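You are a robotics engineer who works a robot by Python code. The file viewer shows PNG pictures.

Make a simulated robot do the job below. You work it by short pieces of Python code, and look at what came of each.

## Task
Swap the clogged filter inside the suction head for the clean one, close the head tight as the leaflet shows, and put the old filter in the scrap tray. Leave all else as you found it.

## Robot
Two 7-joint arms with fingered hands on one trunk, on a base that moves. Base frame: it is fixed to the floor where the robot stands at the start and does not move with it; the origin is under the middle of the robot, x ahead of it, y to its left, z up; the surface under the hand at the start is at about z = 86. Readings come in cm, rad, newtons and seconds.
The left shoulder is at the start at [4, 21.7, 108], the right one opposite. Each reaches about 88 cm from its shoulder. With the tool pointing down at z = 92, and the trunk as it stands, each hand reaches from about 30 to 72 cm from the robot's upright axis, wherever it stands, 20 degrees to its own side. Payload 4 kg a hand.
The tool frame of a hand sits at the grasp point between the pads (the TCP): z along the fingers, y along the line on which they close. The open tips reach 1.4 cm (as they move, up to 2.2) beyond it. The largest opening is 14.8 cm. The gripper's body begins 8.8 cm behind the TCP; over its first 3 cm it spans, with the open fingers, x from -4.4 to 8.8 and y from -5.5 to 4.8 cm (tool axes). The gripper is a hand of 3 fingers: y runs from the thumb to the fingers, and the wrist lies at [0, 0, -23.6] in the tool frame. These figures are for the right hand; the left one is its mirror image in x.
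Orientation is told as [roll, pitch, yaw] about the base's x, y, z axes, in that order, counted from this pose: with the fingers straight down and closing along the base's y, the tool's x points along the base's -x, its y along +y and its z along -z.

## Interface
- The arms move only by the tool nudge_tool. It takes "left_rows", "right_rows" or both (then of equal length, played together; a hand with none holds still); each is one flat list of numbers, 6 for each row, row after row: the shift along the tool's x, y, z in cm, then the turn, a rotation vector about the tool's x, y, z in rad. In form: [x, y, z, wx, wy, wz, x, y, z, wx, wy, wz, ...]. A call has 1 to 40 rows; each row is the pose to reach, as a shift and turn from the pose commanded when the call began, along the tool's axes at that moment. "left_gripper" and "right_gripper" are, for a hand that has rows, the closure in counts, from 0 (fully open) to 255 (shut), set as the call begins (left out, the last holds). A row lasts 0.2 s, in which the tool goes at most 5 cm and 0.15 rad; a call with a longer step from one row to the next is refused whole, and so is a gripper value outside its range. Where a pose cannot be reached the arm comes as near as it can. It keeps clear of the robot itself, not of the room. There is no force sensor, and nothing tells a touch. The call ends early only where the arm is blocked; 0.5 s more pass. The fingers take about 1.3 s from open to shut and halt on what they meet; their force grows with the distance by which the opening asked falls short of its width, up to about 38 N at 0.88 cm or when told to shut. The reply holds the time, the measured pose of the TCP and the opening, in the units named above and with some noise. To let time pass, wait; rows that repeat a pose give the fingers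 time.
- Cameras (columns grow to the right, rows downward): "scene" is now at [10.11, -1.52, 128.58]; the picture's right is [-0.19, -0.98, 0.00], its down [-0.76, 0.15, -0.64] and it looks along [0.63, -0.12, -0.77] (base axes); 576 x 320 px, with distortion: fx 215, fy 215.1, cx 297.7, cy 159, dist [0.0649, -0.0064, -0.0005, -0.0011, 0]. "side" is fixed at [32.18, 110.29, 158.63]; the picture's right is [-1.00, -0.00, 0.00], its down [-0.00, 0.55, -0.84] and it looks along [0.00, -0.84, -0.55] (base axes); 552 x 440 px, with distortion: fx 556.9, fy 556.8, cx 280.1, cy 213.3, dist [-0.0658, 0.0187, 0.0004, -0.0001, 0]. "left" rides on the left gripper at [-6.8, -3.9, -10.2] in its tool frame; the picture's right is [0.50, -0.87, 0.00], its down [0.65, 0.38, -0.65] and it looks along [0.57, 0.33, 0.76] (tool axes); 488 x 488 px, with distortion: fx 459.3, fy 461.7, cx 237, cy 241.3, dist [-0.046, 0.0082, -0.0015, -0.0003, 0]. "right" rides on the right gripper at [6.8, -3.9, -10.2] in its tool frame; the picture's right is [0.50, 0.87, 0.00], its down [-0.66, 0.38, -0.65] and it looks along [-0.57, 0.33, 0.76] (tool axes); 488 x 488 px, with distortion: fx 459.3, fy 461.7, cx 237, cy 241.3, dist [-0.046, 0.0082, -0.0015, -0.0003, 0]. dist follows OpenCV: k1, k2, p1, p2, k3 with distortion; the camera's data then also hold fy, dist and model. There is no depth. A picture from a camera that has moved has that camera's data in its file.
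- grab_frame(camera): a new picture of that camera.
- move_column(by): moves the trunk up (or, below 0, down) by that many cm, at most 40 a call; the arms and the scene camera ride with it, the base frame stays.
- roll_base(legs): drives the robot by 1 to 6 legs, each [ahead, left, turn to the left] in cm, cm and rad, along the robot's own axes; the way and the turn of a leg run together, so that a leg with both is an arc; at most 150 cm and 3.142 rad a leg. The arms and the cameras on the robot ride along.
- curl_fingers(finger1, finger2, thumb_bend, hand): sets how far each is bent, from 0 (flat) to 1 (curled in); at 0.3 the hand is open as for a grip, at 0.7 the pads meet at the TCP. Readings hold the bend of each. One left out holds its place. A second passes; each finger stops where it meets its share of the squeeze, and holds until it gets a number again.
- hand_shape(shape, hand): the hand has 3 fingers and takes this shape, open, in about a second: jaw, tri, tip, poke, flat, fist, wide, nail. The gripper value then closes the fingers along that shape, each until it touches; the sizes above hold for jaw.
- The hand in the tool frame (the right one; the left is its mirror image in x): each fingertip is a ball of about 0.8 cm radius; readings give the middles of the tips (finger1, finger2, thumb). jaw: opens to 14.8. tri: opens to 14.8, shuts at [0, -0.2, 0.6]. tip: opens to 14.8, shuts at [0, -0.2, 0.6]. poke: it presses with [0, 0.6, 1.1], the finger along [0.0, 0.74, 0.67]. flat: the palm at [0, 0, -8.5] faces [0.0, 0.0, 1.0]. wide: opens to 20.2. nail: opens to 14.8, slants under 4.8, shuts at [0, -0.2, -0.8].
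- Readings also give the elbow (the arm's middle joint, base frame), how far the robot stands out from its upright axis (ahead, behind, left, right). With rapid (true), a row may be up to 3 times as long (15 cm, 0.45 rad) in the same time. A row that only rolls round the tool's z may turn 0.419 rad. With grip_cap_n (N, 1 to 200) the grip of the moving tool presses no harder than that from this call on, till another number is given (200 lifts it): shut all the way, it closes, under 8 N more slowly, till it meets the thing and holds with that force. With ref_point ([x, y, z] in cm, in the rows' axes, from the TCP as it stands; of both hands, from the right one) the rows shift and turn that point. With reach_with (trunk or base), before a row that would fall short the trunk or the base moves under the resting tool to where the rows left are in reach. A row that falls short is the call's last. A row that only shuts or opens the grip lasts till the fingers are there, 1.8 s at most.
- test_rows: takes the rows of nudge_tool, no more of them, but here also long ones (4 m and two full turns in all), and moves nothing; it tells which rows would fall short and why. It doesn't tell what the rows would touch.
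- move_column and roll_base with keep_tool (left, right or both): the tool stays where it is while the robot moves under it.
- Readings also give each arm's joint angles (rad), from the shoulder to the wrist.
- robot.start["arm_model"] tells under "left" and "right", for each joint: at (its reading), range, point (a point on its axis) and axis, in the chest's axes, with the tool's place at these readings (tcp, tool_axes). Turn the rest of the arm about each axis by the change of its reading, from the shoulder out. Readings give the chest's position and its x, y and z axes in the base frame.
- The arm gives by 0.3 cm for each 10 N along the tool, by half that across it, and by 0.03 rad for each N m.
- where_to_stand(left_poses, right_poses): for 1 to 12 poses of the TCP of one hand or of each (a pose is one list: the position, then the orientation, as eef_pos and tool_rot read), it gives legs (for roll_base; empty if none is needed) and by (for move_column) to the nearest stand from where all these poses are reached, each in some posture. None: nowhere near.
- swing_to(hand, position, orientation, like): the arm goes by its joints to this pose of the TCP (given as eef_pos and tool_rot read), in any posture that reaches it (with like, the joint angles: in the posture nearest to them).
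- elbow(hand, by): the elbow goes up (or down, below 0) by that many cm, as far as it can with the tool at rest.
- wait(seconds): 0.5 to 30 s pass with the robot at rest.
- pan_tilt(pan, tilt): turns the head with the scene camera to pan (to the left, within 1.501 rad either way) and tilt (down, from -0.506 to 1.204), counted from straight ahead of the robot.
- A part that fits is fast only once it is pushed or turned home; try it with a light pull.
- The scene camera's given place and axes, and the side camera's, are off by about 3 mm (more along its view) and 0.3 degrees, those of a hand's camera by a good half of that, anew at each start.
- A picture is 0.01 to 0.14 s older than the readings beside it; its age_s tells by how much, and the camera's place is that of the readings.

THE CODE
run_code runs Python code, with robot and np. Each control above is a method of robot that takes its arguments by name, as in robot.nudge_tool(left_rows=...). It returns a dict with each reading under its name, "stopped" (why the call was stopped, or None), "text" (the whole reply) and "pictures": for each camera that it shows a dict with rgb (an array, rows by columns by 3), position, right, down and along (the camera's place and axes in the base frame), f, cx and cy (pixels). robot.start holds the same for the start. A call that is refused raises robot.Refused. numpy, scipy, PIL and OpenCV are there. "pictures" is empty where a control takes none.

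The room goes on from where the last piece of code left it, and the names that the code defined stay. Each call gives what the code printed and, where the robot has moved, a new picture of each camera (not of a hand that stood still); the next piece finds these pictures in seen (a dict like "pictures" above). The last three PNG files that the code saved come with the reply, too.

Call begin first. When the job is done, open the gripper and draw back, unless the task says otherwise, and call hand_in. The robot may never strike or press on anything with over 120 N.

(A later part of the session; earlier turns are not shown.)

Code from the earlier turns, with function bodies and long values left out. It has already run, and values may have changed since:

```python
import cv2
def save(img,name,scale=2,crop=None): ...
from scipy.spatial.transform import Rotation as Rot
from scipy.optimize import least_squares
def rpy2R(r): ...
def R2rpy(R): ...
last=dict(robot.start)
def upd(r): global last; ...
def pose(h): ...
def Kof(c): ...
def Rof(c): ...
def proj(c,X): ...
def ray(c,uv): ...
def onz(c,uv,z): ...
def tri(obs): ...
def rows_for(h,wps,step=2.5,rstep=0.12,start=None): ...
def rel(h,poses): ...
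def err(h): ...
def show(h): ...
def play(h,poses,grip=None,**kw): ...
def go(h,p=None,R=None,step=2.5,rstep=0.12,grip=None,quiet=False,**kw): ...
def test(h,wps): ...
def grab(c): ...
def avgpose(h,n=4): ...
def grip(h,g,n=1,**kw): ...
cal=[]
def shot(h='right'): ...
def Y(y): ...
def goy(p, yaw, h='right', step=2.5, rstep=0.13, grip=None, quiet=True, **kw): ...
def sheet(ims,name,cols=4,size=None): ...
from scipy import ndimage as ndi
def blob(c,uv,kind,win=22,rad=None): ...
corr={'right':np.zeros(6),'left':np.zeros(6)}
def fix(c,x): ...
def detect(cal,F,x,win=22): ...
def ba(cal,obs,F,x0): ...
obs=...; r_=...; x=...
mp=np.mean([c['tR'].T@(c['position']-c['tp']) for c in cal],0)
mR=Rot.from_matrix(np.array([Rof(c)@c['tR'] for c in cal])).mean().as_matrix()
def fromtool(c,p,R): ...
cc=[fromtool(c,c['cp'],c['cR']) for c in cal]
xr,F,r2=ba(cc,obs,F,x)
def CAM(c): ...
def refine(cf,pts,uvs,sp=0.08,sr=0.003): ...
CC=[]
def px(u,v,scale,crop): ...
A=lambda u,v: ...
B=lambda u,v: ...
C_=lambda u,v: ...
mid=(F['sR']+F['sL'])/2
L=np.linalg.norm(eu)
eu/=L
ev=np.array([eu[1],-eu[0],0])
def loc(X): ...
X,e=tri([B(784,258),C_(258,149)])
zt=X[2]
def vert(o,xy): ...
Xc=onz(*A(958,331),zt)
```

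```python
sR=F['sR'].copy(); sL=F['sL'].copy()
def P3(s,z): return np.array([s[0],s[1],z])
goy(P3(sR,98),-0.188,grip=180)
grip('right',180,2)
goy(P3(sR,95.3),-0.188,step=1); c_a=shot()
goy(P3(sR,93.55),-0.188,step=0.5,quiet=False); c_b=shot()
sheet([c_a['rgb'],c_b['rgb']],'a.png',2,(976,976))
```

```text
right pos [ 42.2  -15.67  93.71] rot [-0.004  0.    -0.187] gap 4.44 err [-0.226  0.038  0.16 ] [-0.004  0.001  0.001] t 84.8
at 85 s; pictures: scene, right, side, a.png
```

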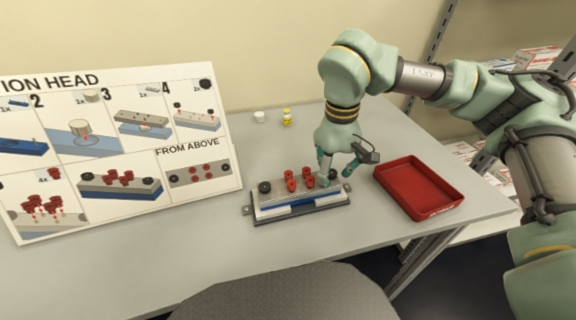

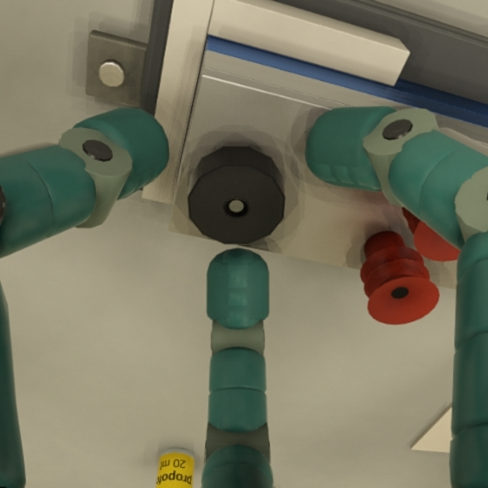

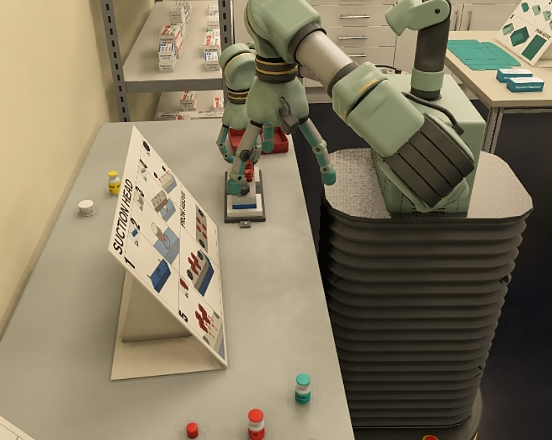

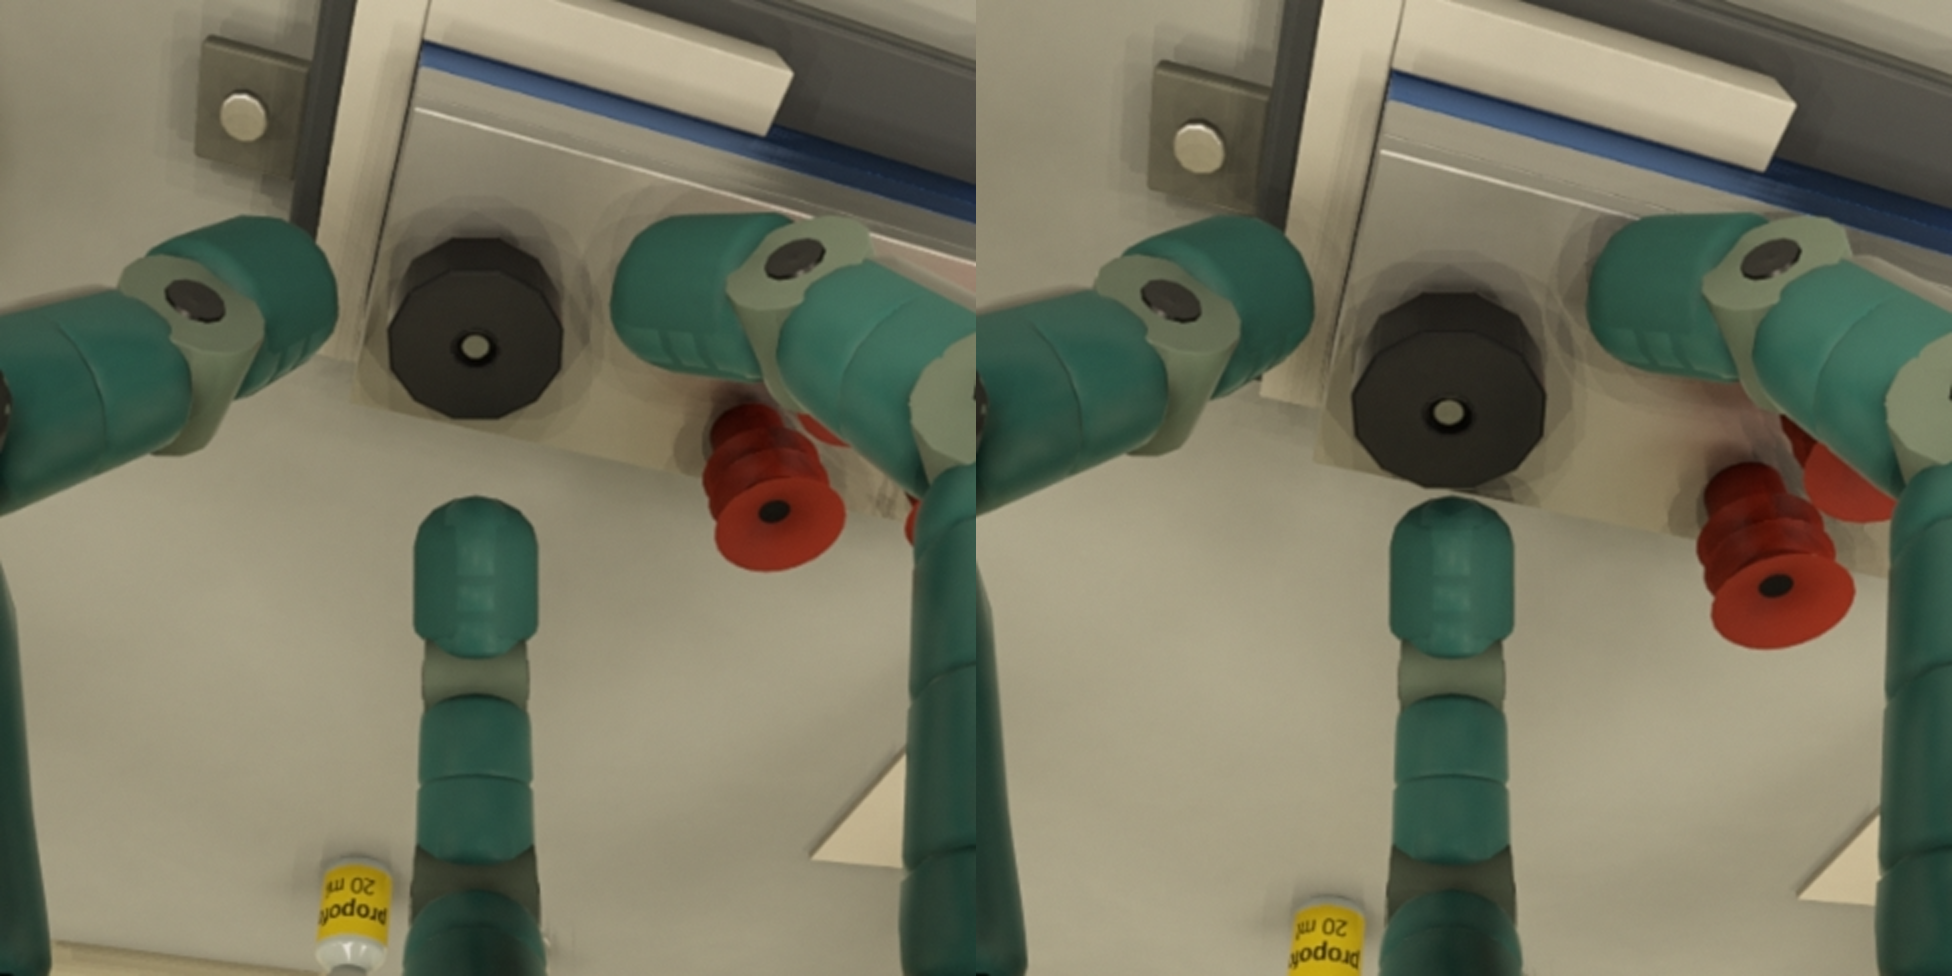

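```python
def tips(h='right'): return np.array(last[h+'_fingertips'])
r=grip('right',255,3,grip_cap_n=20); show('right'); print(tips(),last['right_bend'])
ims=[shot()]
for y in (-0.12,-0.05,0.05,0.2,0.335):
    goy(None,y,rstep=0.05,quiet=False); print(tips().ravel()); ims.append(shot())
sheet([c['rgb'][80:330,110:360] for c in ims],'a.png',3,(625,625))
print(r['text'])
```

```text
right pos [ 42.18 -15.66  93.67] rot [-0.004  0.    -0.187] gap 2.42 err [-0.246  0.048  0.12 ] [-0.004  0.001  0.001] t 87.4
[[ 1.64  0.88  0.49]
 [-1.57  0.99  0.42]
 [-0.09 -1.78  0.48]] [0.65, 0.65, 0.64]
right pos [ 42.17 -15.7   93.67] rot [-0.001  0.    -0.12 ] gap 2.41 err [-0.256  0.008  0.12 ] [-0.001  0.    -0.   ] t 88.4
[ 1.45  0.89  0.46 -1.78  0.97  0.47 -0.09 -1.78  0.48]
right pos [ 42.17 -15.71  93.68] rot [-0.006  0.003 -0.055] gap 2.41 err [-0.256 -0.002  0.13 ] [-0.006  0.003 -0.005] t 89.2
[ 1.45  0.89  0.46 -1.78  0.97  0.47 -0.03 -1.68  0.47]
right pos [ 42.32 -15.8   93.61] rot [ 0.    -0.003  0.049] gap 2.45 err [-0.106 -0.092  0.06 ] [ 0.    -0.003 -0.001] t 90.2
[ 1.45  0.89  0.46 -1.66  1.02  0.51 -0.03 -1.68  0.47]
right pos [ 42.33 -15.82  93.61] rot [0.    0.002 0.195] gap 2.45 err [-0.096 -0.112  0.06 ] [-0.     0.002 -0.005] t 91.2
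[ 1.45  0.89  0.46 -1.66  1.02  0.51 -0.03 -1.68  0.47]
right pos [ 42.35 -15.84  93.63] rot [-0.002  0.     0.333] gap 2.45 err [-0.076 -0.132  0.08 ] [-0.002 -0.001 -0.002] t 92.4
[ 1.45  0.89  0.46 -1.66  1.02  0.51 -0.03 -1.68  0.47]
time_s: 87.4
left_eef_pos: [32.96, 33.92, 117.02]
left_tool_rot: [0.003, 0.005, 2.297]
left_finger_gap: 14.77
left_shape: jaw
left_bend: [0.3, 0.3, 0.3]
left_fingertips: [[-7.15, 4.08, 0.54], [7.05, 4.14, 0.59], [0.03, -8.25, 0.58]]
left_joint angles: [2.702, 0.997, -1.963, 1.799, -1.946, 2.639, 0.471]
left_elbow: [14.27, 50.82, 127.7]
right_eef_pos: [42.18, -15.66, 93.67]
right_tool_rot: [-0.004, 0.0, -0.187]
right_finger_gap: 2.42
right_shape: jaw
right_bend: [0.65, 0.65, 0.64]
right_fingertips: [[1.64, 0.88, 0.49], [-1.57, 0.99, 0.42], [-0.09, -1.78, 0.48]]
right_joint angles: [1.653, 0.663, -1.351, 2.042, -2.189, 2.234, 2.363]
right_elbow: [34.2, -41.82, 110.96]
right joints allow a turn about the tool's z of: [1.047, -5.411]
trunk travel left (down, up): [-25.0, 25.6]
robot x, y, heading: [0.23, 0.03, -0.003]
stands out: [48.4, 27.6, 58.5, 48.6]
chest position: [0.38, 0.17, 107.85]
chest axes: [[1.0, 0.0, -0.0036], [0.0, 1.0, -0.0007], [0.0036, 0.0007, 1.0]]
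head pan, tilt: [-0.19, 0.752]
at 92 s; pictures: scene, right, side, a.png
```

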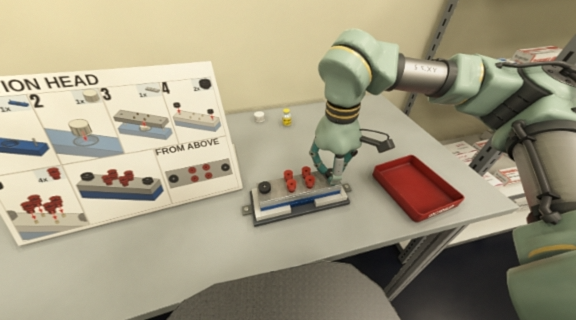

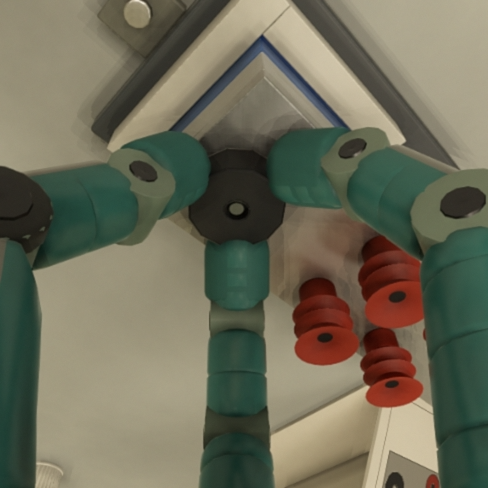

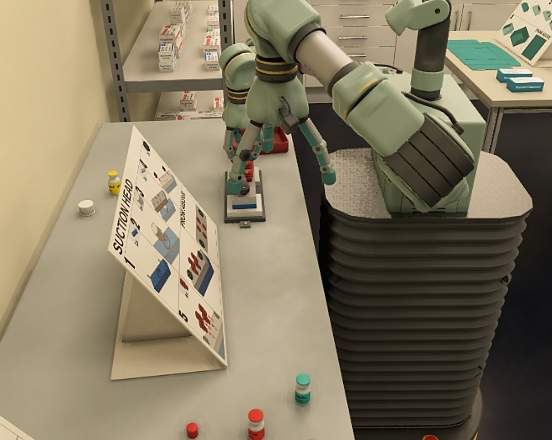

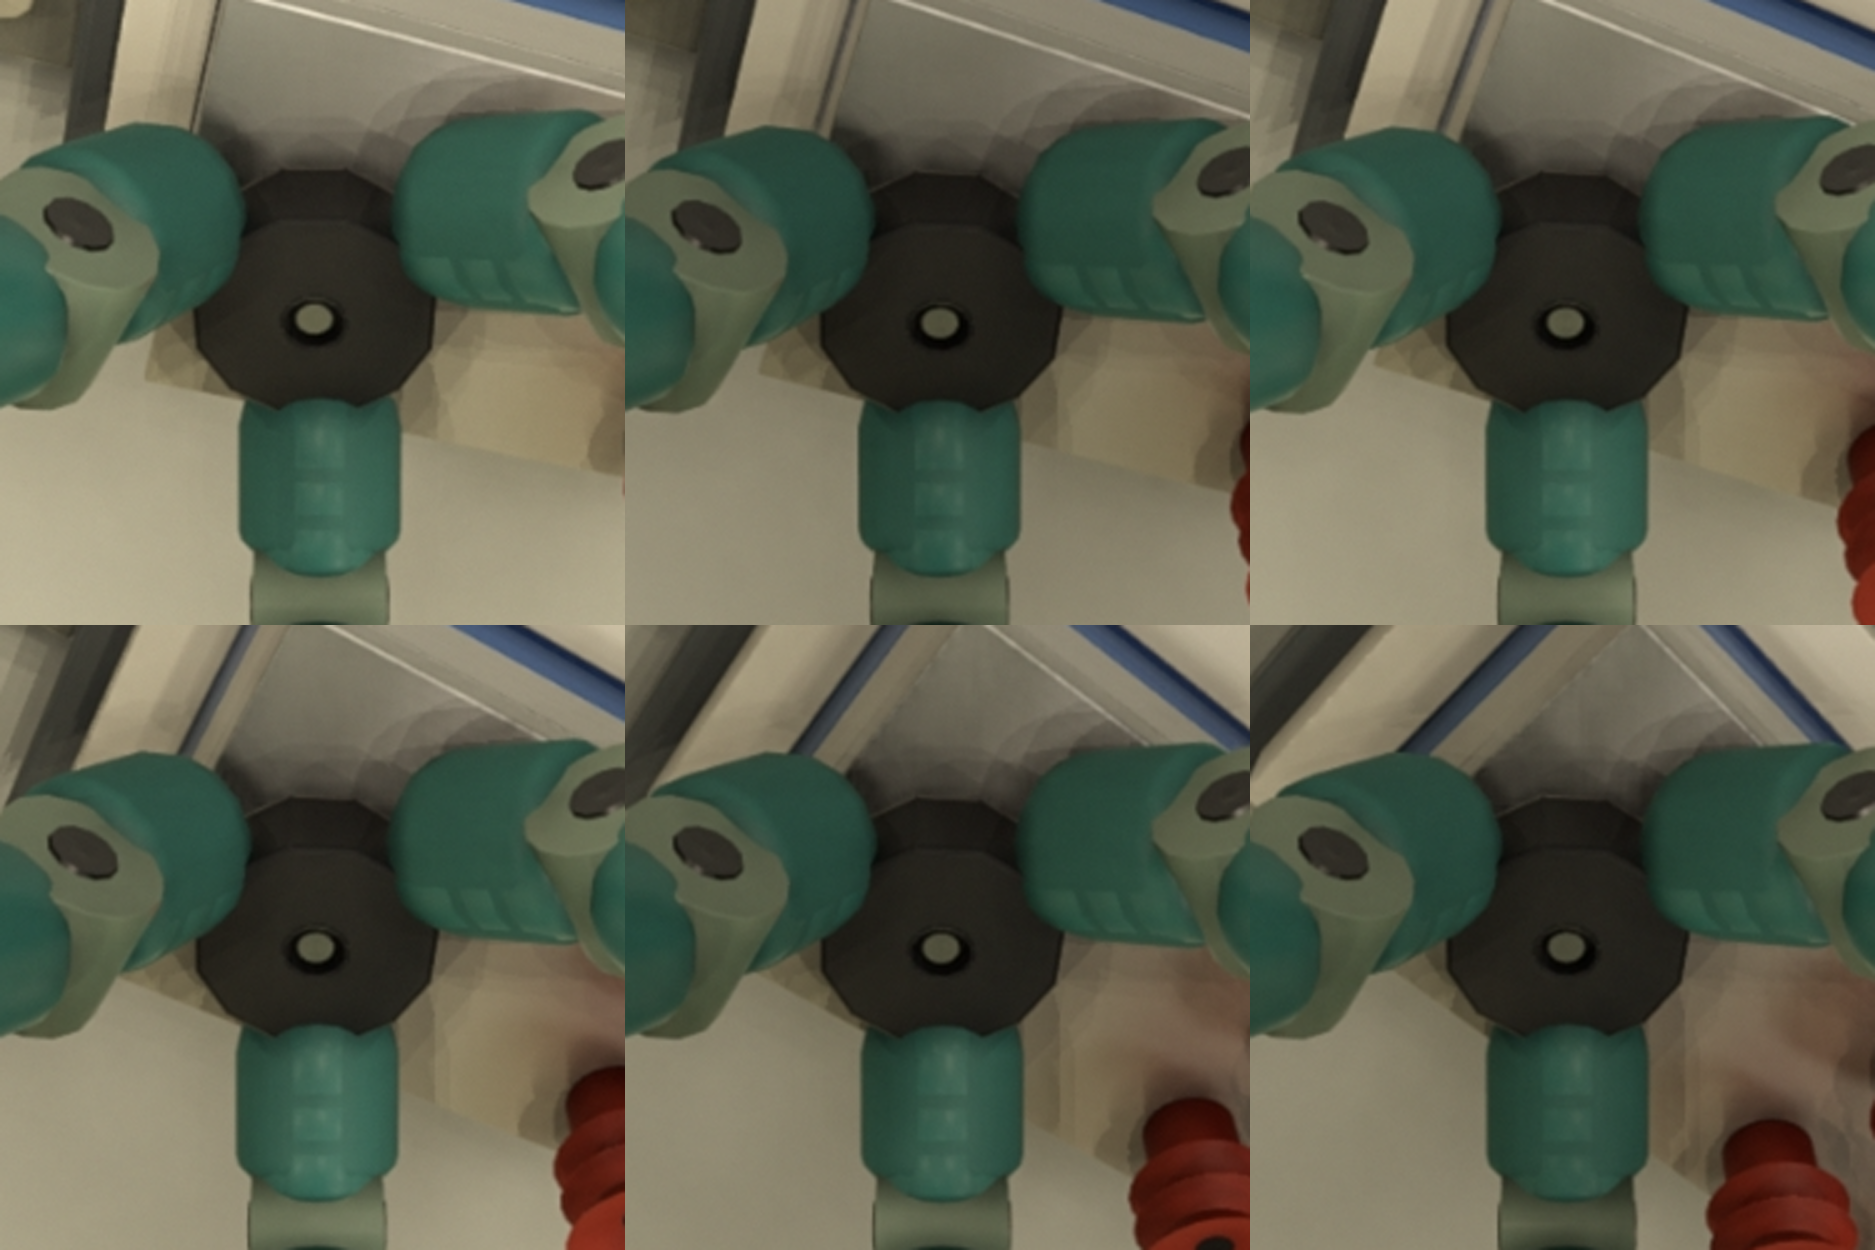

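```python
ims=[]
for y in np.linspace(0.335,5.048,7)[1:]:
    goy(P3(sR,93.55+0.1*(y+0.188)/6.283),y,quiet=False); print(tips().ravel(),last['right_joint angles'][6]); ims.append(shot())
sheet([c['rgb'][80:330,110:360] for c in ims],'a.png',3,(625,625))
```

```text
right pos [ 42.38 -15.85  93.71] rot [-0.003  0.004  1.119] gap 2.38 err [-0.046 -0.142  0.139] [-0.005 -0.001 -0.001] t 94.4
[ 1.45  0.89  0.46 -1.66  1.02  0.51 -0.03 -1.68  0.47] 1.141
right pos [ 42.29 -15.56  93.62] rot [0.    0.001 1.908] gap 2.42 err [-0.136  0.148  0.037] [-0.001 -0.     0.002] t 96.5
[ 1.45  0.89  0.46 -1.66  1.02  0.51 -0.03 -1.68  0.47] 0.387
right pos [ 42.44 -15.61  93.65] rot [-0.002  0.003  2.695] gap 2.4 err [0.014 0.098 0.054] [ 0.001 -0.004  0.004] t 98.4
[ 1.45  0.89  0.46 -1.66  1.02  0.51 -0.03 -1.68  0.47] -0.374
right pos [ 42.31 -15.53  93.84] rot [ 0.003  0.002 -2.803] gap 2.4 err [-0.116  0.178  0.232] [-0.002 -0.003  0.003] t 100.3
[ 1.45  0.89  0.46 -1.66  1.02  0.51 -0.03 -1.68  0.47] -1.138
right pos [ 42.3  -15.61  93.74] rot [ 0.     0.005 -2.019] gap 2.4 err [-0.126  0.098  0.119] [ 0.005 -0.002  0.002] t 102.2
[ 1.45  0.89  0.46 -1.66  1.02  0.51 -0.03 -1.68  0.47] -1.911
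right pos [ 42.22 -15.59  93.79] rot [-0.002  0.002 -1.232] gap 2.4 err [-0.206  0.118  0.157] [0.001 0.003 0.003] t 104.2
[ 1.45  0.89  0.46 -1.57  1.    0.54 -0.03 -1.68  0.47] -2.691
at 104 s; pictures: scene, right, side, a.png
```

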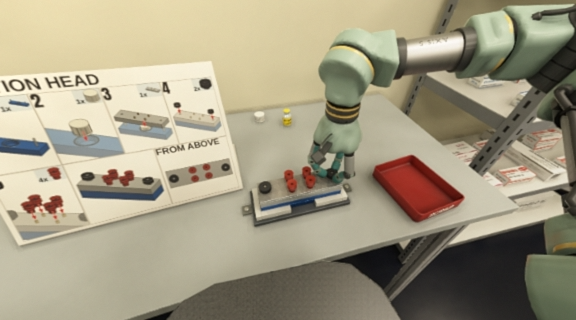

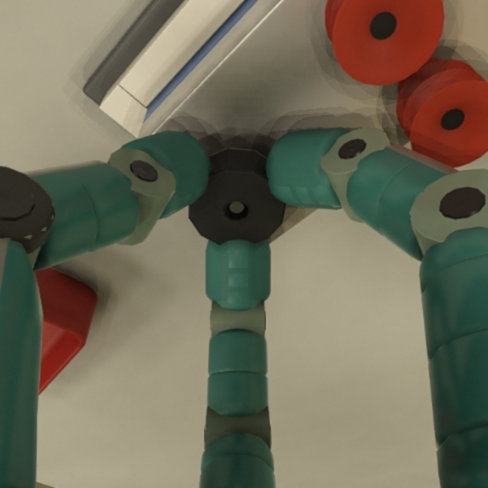

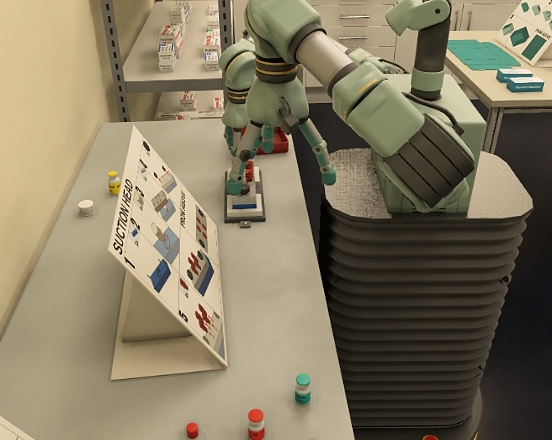

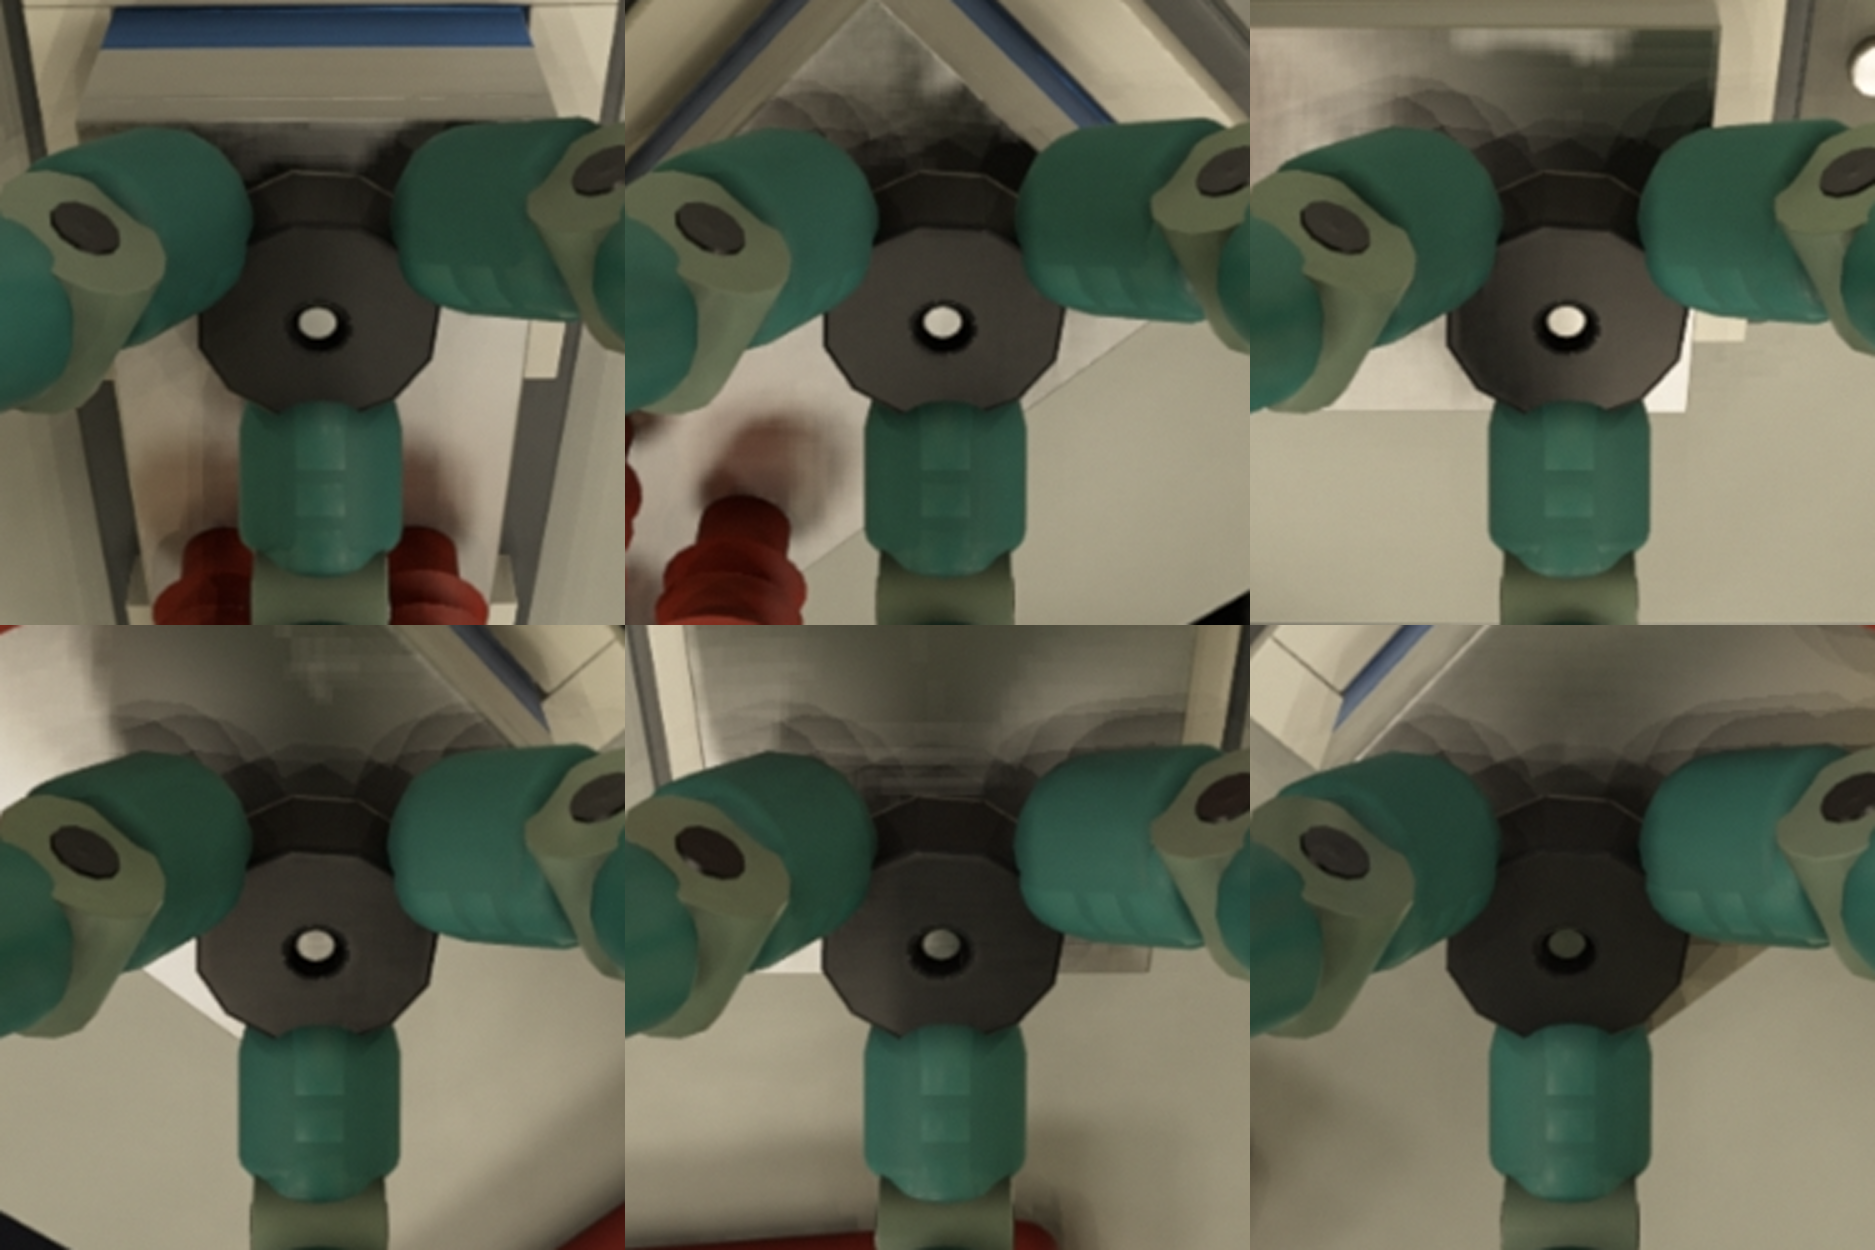

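```python
def nutverts(p,phi,R=1.40,h=1.08,M=np.eye(3),ch=0.035):
    a=phi+np.arange(12)*np.pi/6; out=[]
    for rr,z in ((R-ch,0),(R,-ch),(R,-h+ch),(R-ch,-h)):
        out.append(np.c_[rr*np.cos(a),rr*np.sin(a),np.full(12,z)])
    return np.vstack(out)@M.T+p
def samp(im,P): return ndi.map_coordinates(im,[P[...,1],P[...,0]],order=1,mode='nearest')
def hull_edges(cf,V,rgb,rng,kind='dark',dens=2.5):
    uv=proj(cf,V); idx=cv2.convexHull(uv.astype(np.float32),returnPoints=False)[:,0]; ctr=uv.mean(0)
    im=rgb.astype(float); g=im.mean(2); teal=im[...,1]-im[...,0]
    out=[]; t=np.arange(-rng,rng+0.01,0.25)
    for a,b in zip(idx,np.roll(idx,-1)):
        d=uv[b]-uv[a]; l=np.linalg.norm(d)
        if l<6: continue
        n=np.array([d[1],-d[0]])/l
        if n@((uv[a]+uv[b])/2-ctr)<0: n=-n
        for s in np.linspace(0.15,0.85,max(2,int(l/dens))):
            q=uv[a]+s*d; Pp=q+t[:,None]*n
            if Pp.min()<1 or Pp.max()>486: continue
            pr=samp(g,Pp)
            if kind=='bright': pr=-pr
            dd=ndi.gaussian_filter1d(pr,3,order=1,mode='nearest')*4
            k=dd.argmax()
            if k in(0,len(t)-1) or dd[k]<5: continue
            e=Pp[k]
            if samp(teal,e+np.array([-2,0,2,4])[:,None]*n).max()>8: continue
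            if kind=='dark' and samp(g,(e-3*n)[None])[0]>85: continue
            out.append((a,b,s,n,e))
    return out
def fit_model(views,vf,x0,sig,kind='dark',rngs=(8,4,2.5),draw=None):
    x0=np.array(x0,float); sig=np.array(sig,float); x=x0.copy()
    for rng in rngs:
        E=[hull_edges(cf,vf(x),cf['rgb'],rng,kind) for cf in views]
        def res(v):
            V=vf(v); o=[]
            for cf,e in zip(views,E):
                uv=proj(cf,V); o+=[(uv[a]*(1-s)+uv[b]*s-q)@n for a,b,s,n,q in e]
            return np.r_[o,(v-x0)/sig*0.5]
        s=least_squares(res,x,loss='soft_l1',f_scale=0.4,x_scale=np.minimum(sig,0.1)); x=s.x
    r=res(x)[:-len(x)]
    if draw:
        ims=[]
        for cf,e in zip(views,E):
            uv=proj(cf,vf(x)); c0=np.round(uv.mean(0)).astype(int); w=80; k=4
            im=cv2.copyMakeBorder(np.ascontiguousarray(cf['rgb']),w,w,w,w,cv2.BORDER_CONSTANT)[c0[1]:c0[1]+2*w,c0[0]:c0[0]+2*w]
            im=cv2.resize(im,None,fx=k,fy=k,interpolation=cv2.INTER_CUBIC)
            T=lambda q:tuple(np.round((q-c0+w+0.5)*k-0.5).astype(int))
            for q in uv: cv2.circle(im,T(q),1,(255,255,0),-1)
            for *_,q in e: cv2.circle(im,T(q),1,(255,0,255),-1)
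            ims.append(im)
        sheet(ims,draw,min(3,len(ims)))
    return x,len(r),float(np.median(np.abs(r)))
x_,n_,e_=fit_model([CC[i] for i in (1,2,3,4,5,6,7,8,9,10)],lambda v:nutverts(v[:3],v[3],v[4],v[5]),[sR[0],sR[1],93.4,np.radians(4.2),1.4,1.08],[.5,.5,.5,.3,.3,.3],draw='b.png'); print(x_,n_,e_)
x2_,n_,e_=fit_model([CC[i] for i in (12,13,14,15,16,17,18)],lambda v:nutverts(v[:3],v[3],v[4],v[5]),[sL[0],sL[1],93.4,np.radians(4.2),1.4,1.08],[.5,.5,.5,.3,.3,.3]); print(x2_,n_,e_)
NR,NH=x_[4],x_[5]; nut0={'R':x_[:4].copy(),'L':x2_[:4].copy()}
def nutfit(cs,p,phi,sxy=0.003,draw=None,rngs=(8,4,2.5)):
    return fit_model([CAM(c) for c in cs],lambda v:nutverts(v[:3],v[3],NR,NH),[p[0],p[1],p[2],phi],[sxy,sxy,1,.5],draw=draw,rngs=rngs)
print('before',nutfit([c_b],P3(sR,93.4),0.073))
grip('right',185,3); ca=shot()
goy(None,-0.188,rstep=0.25); cb=shot()
print('after',nutfit([ca],P3(sR,93.5),0.073),nutfit([cb],P3(sR,93.5),0.073,draw='a.png'))
```

```text
[ 42.427 -15.705  93.487   0.076   1.388   1.137] 894 0.21416739980021895
[41.278 -0.178 93.488  0.075  1.39   1.139] 606 0.0940978867277629
before (array([ 42.473, -15.728,  93.486,   0.075]), 114, 0.24157408013392623)
after (array([ 42.425, -15.55 ,  93.347,  -0.006]), 112, 0.18823840164256062) (array([ 42.429, -15.62 ,  93.473,  -0.005]), 113, 0.2283866519135956)
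at 112 s; pictures: scene, right, side, a.png
```

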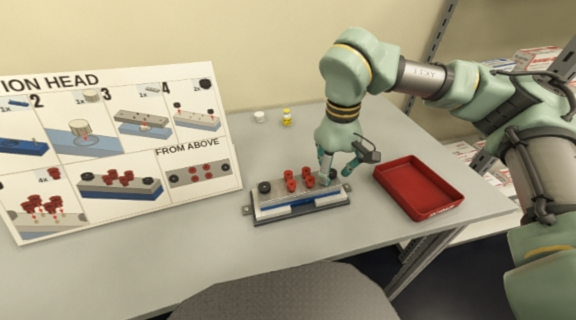

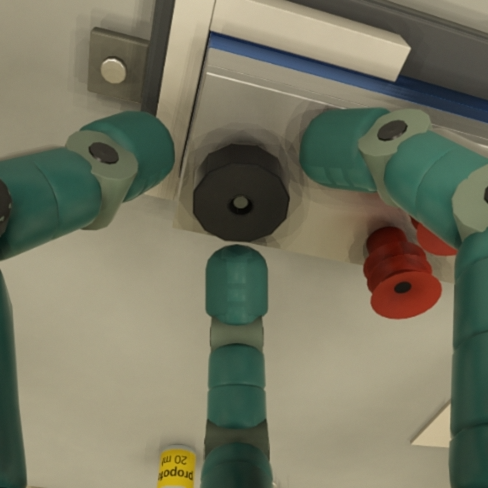

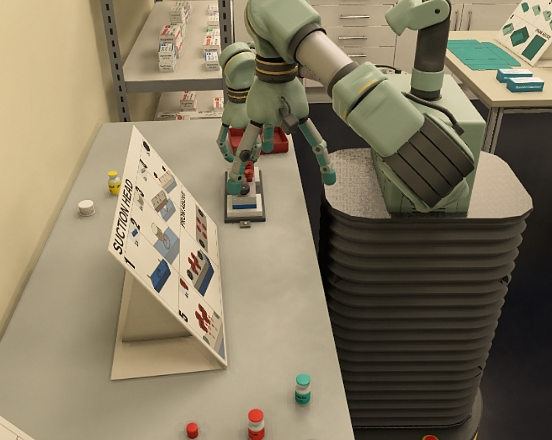

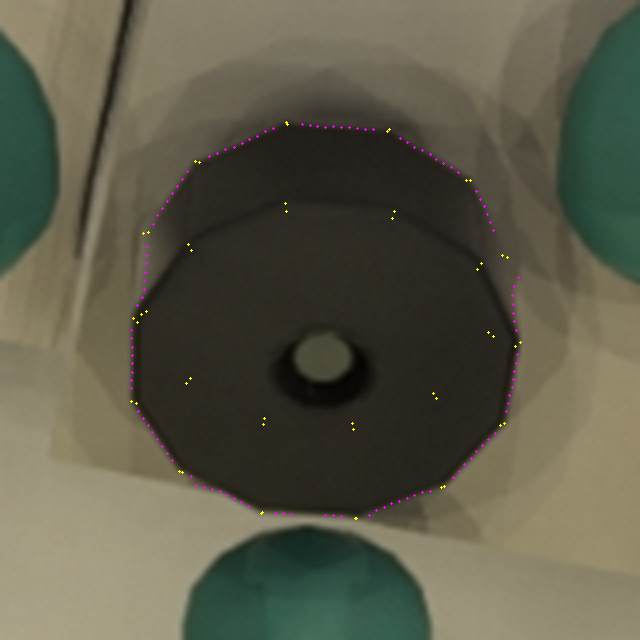

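```python
def featcam(c,keys,win=16,verbose=False):
    cf=CAM(c); pts=[];uvs=[]
    g=c['rgb'].astype(float); teal=g[...,1]-g[...,0]
    for k in keys:
        X=F[k]; 
        if (X-cf['position'])@cf['along']<3: continue
        uv=proj(cf,X)[0]; dist=np.linalg.norm(X-cf['position'])
        if not(12<uv[0]<476 and 12<uv[1]<476): continue
        rad={'s':0.2,'c':0.27,'b':0.45}[k[0]]*460/dist
        b=blob(c,uv,'cup' if k[0]=='c' else 'st',win,rad)
        if b is None: continue
        ring=b+1.5*rad*np.c_[np.cos(np.arange(12)*np.pi/6),np.sin(np.arange(12)*np.pi/6)]
        tl=samp(teal,ring)
        if tl.max()>6 or (k[0]=='c' and tl.max()>-30): continue
        pts.append(X);uvs.append(b)
        if verbose: print(k,uv,b-uv)
    if not pts: return cf
    return refine(cf,np.array(pts),np.array(uvs),0.08,0.002)
def nutfit(cs,p,phi,sxy=0.0005,draw=None,rngs=(8,4,2.5),keys=('c1','c2','c3','c4','bR','bL')):
    return fit_model([featcam(c,keys) for c in cs],lambda v:nutverts(v[:3],v[3],NR,NH),[p[0],p[1],p[2],phi],[sxy,sxy,1,.5],draw=draw,rngs=rngs)
print(nutfit([c_b],P3(sR,93.5),0.07),nutfit([ca,cb],P3(sR,93.55),0.0))
st={'R':dict(s=sR,z=93.487+0.082,phi=-0.005,turned=5.155)}
def flat_yaw(phi,near):
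    y=phi+np.pi/12; return y+np.round((near-y)/(np.pi/6))*np.pi/6
def wrap30(a): return (a+np.pi/12)%(np.pi/6)-np.pi/12
def unscrew(k,n=1,y0=-0.2,span=5.2,cap=14,pitch=0.1):
    S_=st[k]; ims=[]
    for i in range(n):
        ya=flat_yaw(S_['phi'],y0+0.1); yb=y0+span
        goy(P3(S_['s'],S_['z']+0.06),ya,rstep=0.25)
        r=grip('right',255,2,grip_cap_n=cap); g0=last['right_finger_gap']
        r=goy(P3(S_['s'],S_['z']+0.06+pitch*(yb-ya)/6.283),yb,rstep=0.2)
        if r.get('stopped'): return ims
        g1=last['right_finger_gap']; e=err('right'); cg=shot()
        grip('right',185,2); ca=shot()
        goy(None,y0,rstep=0.3); cb=shot()
        ph=S_['phi']+(yb-ya); zz=S_['z']+pitch*(yb-ya)/6.283
        x,nn,ee=nutfit([ca,cb],P3(S_['s'],zz),ph)
        S_['turned']+=(yb-ya)+wrap30(x[3]-ph); S_['phi']=wrap30(x[3]); dz=x[2]-S_['z']; S_['z']=x[2]
        print(k,'turns %.2f z %.3f dz %.3f slip %.3f'%(S_['turned']/6.283,x[2],dz,wrap30(x[3]-ph)),'xy',x[:2]-S_['s'][:2],'fit',nn,round(ee,2),'gap',g0,g1,'err',e[0],e[1],'t',last['time_s'])
        ims+=[cg['rgb'][80:330,110:360],cb['rgb'][80:330,110:360]]
        if dz<0.02 or dz>0.25 or ee>0.6: print('unexpected'); break
    return ims
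ims=unscrew('R',3); sheet(ims,'a.png',4,(480,480))
```

```text
(array([ 42.426, -15.71 ,  93.469,   0.082]), 114, 0.26013268378830423) (array([ 42.465, -15.675,  93.541,  -0.042]), 225, 0.42817593649987384)
R turns 1.65 z 93.709 dz 0.140 slip -0.064 xy [0. 0.] fit 237 0.51 gap 2.41 2.36 err [-0.156 -0.082  0.037] [-0.001 -0.001  0.006] t 128.5
R turns 2.49 z 93.713 dz 0.004 slip -0.001 xy [ 0.051 -0.002] fit 237 0.55 gap 2.32 2.33 err [-0.246 -0.072  0.046] [-0.004 -0.    -0.002] t 144.6
unexpected
at 145 s; pictures: scene, side, a.png
```

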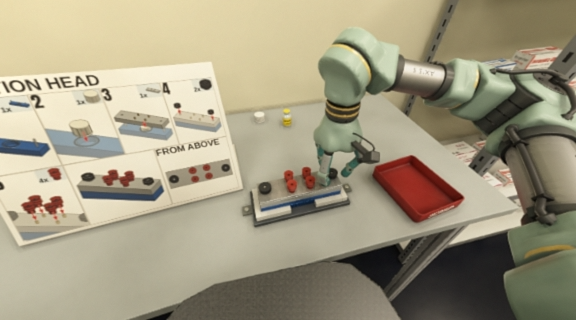

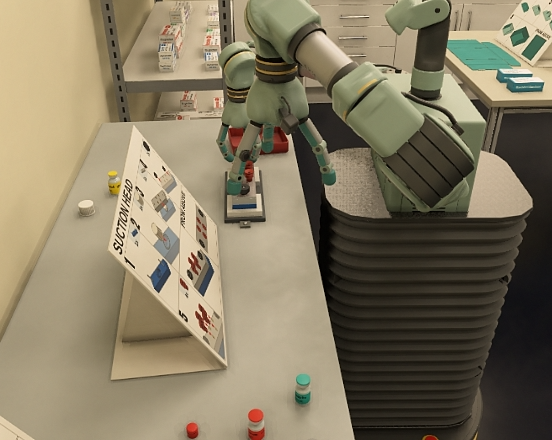

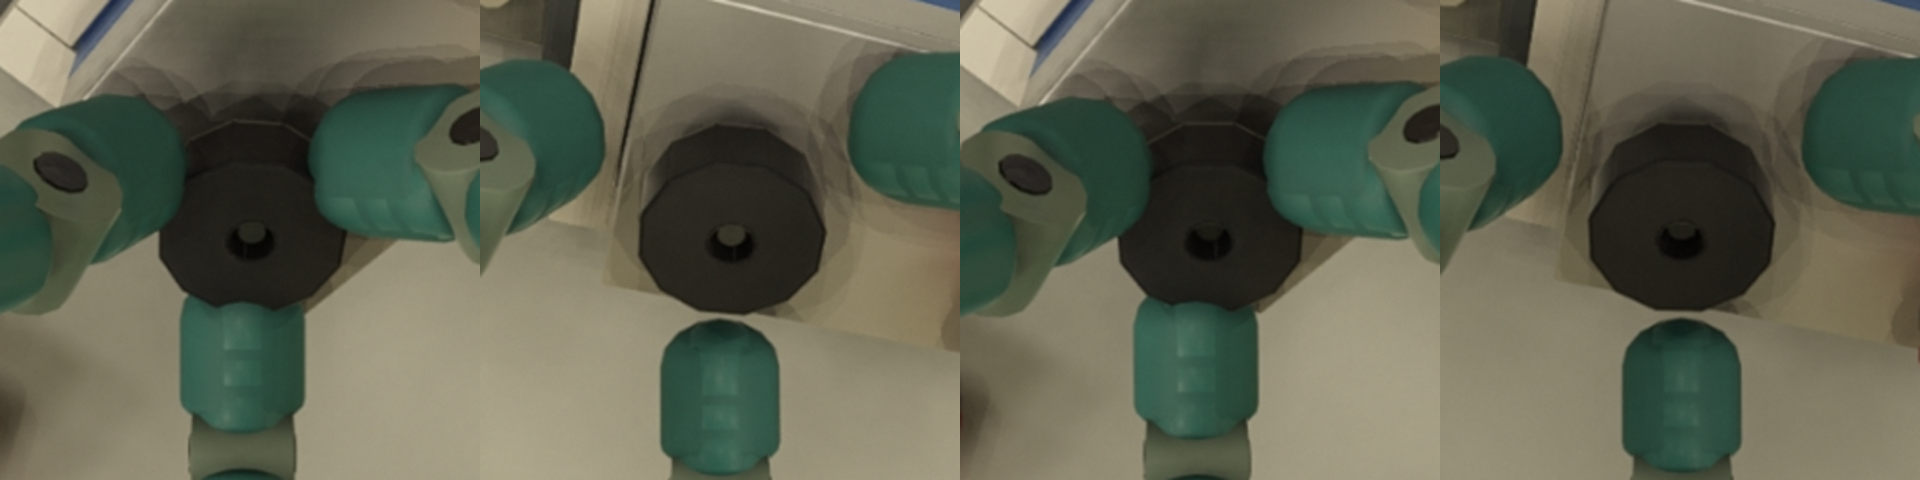

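```python
def nutfit3(cs,p,phi,draw=None,rngs=(8,4,2.5)):
    return fit_model([CAM(c) for c in cs],lambda v:nutverts(v[:3],v[3],NR,NH),[p[0],p[1],p[2],phi],[.3,.3,1,.5],draw=draw,rngs=rngs)
log=[]
def unscrew(k,n=1,y0=-0.2,span=5.2,cap=14,pitch=0.1,zmax=99):
    S_=st[k]; ims=[]
    for i in range(n):
        if S_['z']>zmax: print('zmax'); break
        ya=flat_yaw(S_['phi'],y0+0.1); yb=y0+span
        goy(P3(S_['s'],S_['z']+0.0),ya,rstep=0.25)
        r=grip('right',255,2,grip_cap_n=cap); g0=last['right_finger_gap']
        r=goy(P3(S_['s'],S_['z']+0.0+pitch*(yb-ya)/6.283),yb,rstep=0.2)
        if r.get('stopped'): return ims
        g1=last['right_finger_gap']; e=err('right'); cg=shot()
        grip('right',185,2); ca=shot()
        goy(None,y0+span/2,rstep=0.3); cm=shot()
        goy(None,y0,rstep=0.3); cb=shot()
        ph=S_['phi']+(yb-ya); zz=S_['z']+pitch*(yb-ya)/6.283
        x,nn,ee=nutfit3([ca,cm,cb],P3(S_['s'],zz),ph)
        S_['turned']+=(yb-ya)+wrap30(x[3]-ph); S_['phi']=wrap30(x[3]); S_['z']=0.6*zz+0.4*x[2]
        print(k,'turns %.2f z %.3f vs pitch %.3f slip %.3f'%(S_['turned']/6.283,x[2],x[2]-93.487-pitch*S_['turned']/6.283,wrap30(x[3]-ph)),'xy',x[:2]-S_['s'][:2],'fit',nn,round(ee,2),'gap',g0,g1,'err',e[0],e[1],'t',last['time_s'])
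        log.append((k,S_['turned'],x,[ca,cm,cb]))
        ims+=[cg['rgb'][80:330,110:360],cb['rgb'][80:330,110:360]]
        if abs(x[2]-zz)>0.13 or ee>0.9: print('unexpected'); break
    return ims
st['R']['z']=93.735
ims=unscrew('R',4); sheet(ims,'a.png',4,(480,480))
```

```text
R turns 3.32 z 93.781 vs pitch -0.037 slip -0.054 xy [0.026 0.032] fit 342 0.8 gap 2.32 2.37 err [-0.226  0.048  0.092] [-0.003 -0.002  0.002] t 160.3
R turns 4.16 z 93.811 vs pitch -0.092 slip 0.030 xy [0.099 0.018] fit 339 0.51 gap 2.23 2.23 err [-0.226  0.018  0.112] [-0.002 -0.001  0.008] t 175.6
R turns 4.99 z 93.878 vs pitch -0.107 slip -0.016 xy [-0.034 -0.003] fit 338 0.54 gap 2.34 2.38 err [-0.026 -0.052  0.13 ] [ 0.    -0.001  0.003] t 190.7
R turns 5.82 z 93.823 vs pitch -0.246 slip -0.015 xy [-0.001  0.006] fit 346 0.46 gap 2.22 2.21 err [-0.216 -0.072  0.101] [-0.006 -0.001 -0.002] t 206.0
unexpected
at 206 s; pictures: scene, side, a.png
```

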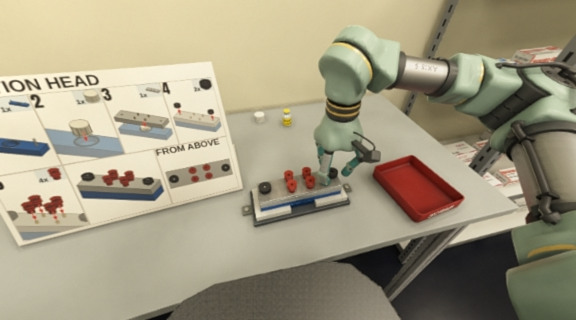

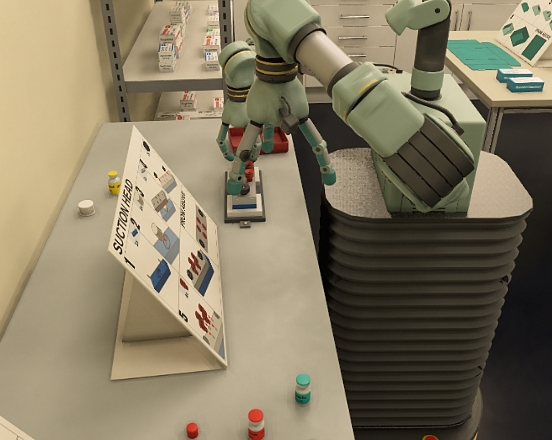

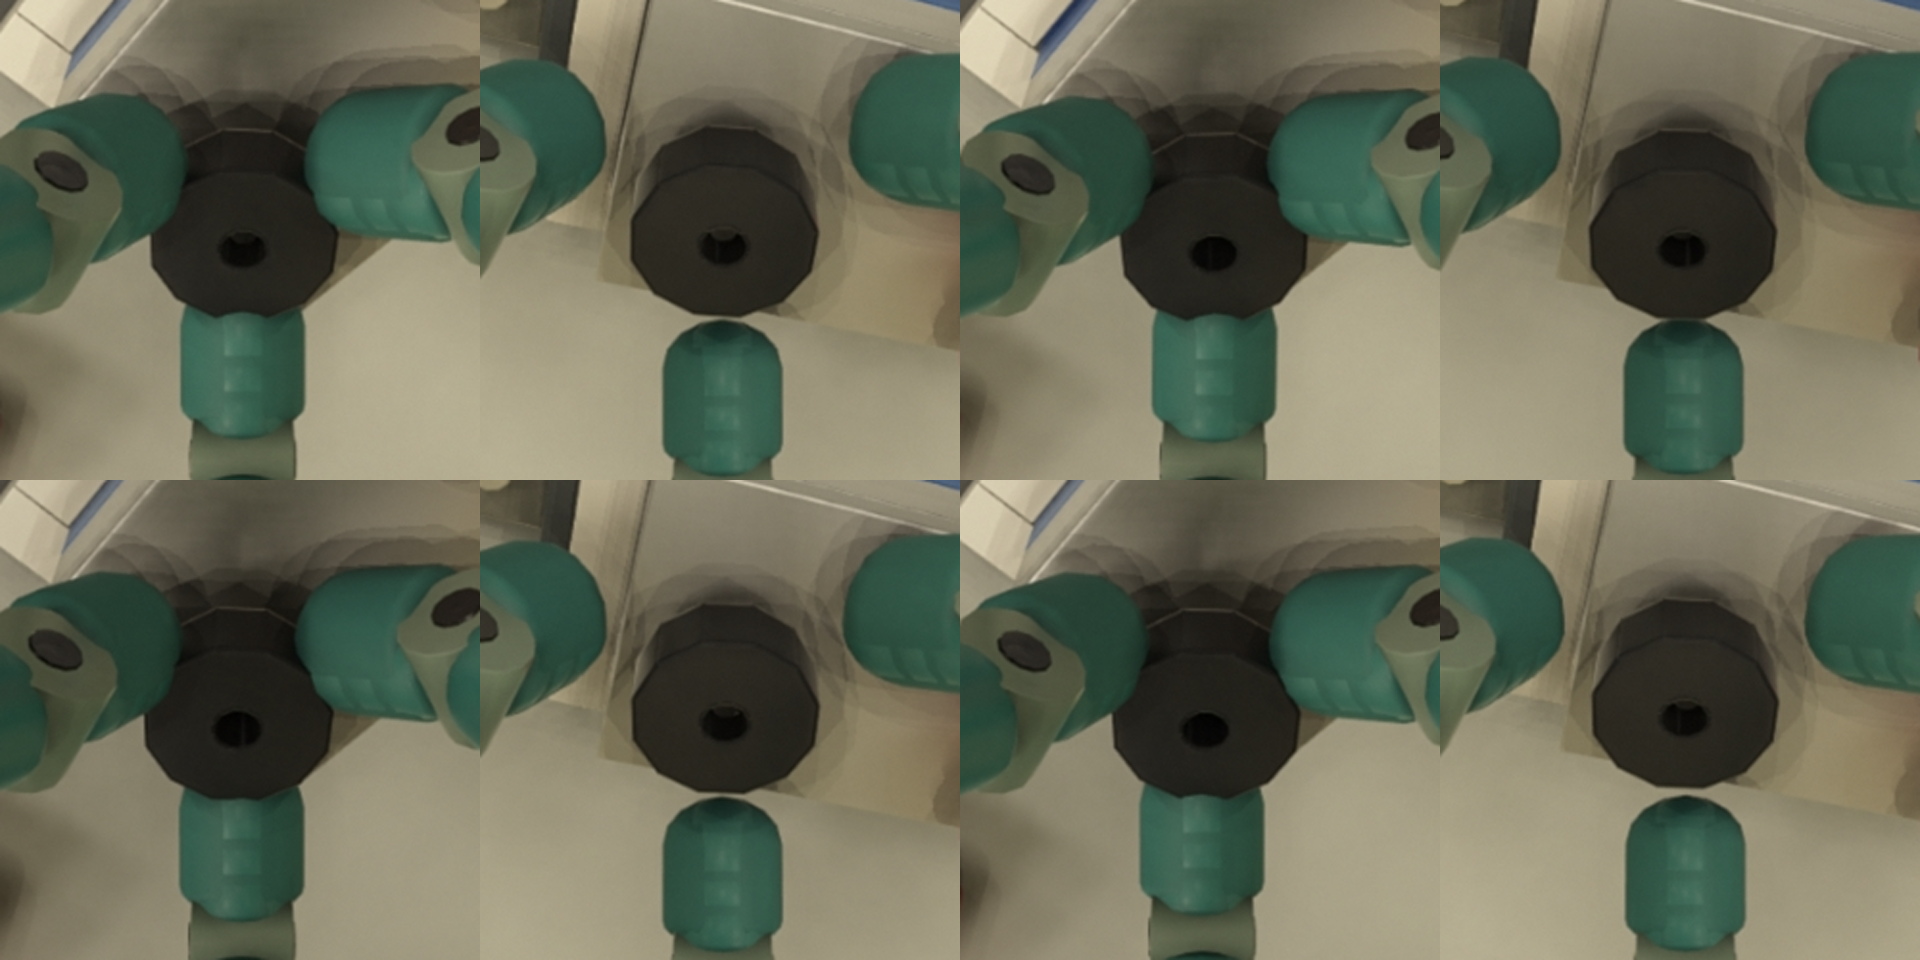

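```python
S_=st['R']
ya=flat_yaw(S_['phi'],-0.1)
goy(P3(sR,93.85),ya); grip('right',255,2,grip_cap_n=10); ims=[shot()]
for dz in (0.2,0.4):
    goy(P3(sR,93.85+dz),ya,step=0.1,quiet=False); ims.append(shot()); print(tips().ravel())
sheet([c['rgb'][20:330,70:380] for c in ims],'a.png',3,(620,620))
save(cal[0]['rgb'],'b.png',6,(290,340,390,420)); 
save(cal[3]['rgb'],'c.png',6,(80,360,180,440)); 
```

```text
right pos [ 42.2  -15.73  94.21] rot [-0.001 -0.005 -0.25 ] gap 2.31 err [-0.226 -0.022  0.16 ] [-0.002 -0.005  0.001] t 208.9
[ 1.63  0.87  0.57 -1.65  0.88  0.53  0.02 -1.91  0.63]
right pos [ 42.22 -15.66  94.47] rot [-0.001 -0.003 -0.25 ] gap 2.31 err [-0.206  0.048  0.22 ] [-0.002 -0.003  0.001] t 209.7
[ 1.63  0.87  0.57 -1.65  0.88  0.53  0.02 -1.91  0.63]
at 210 s; pictures: scene, right, side, a.png, b.png, c.png
```

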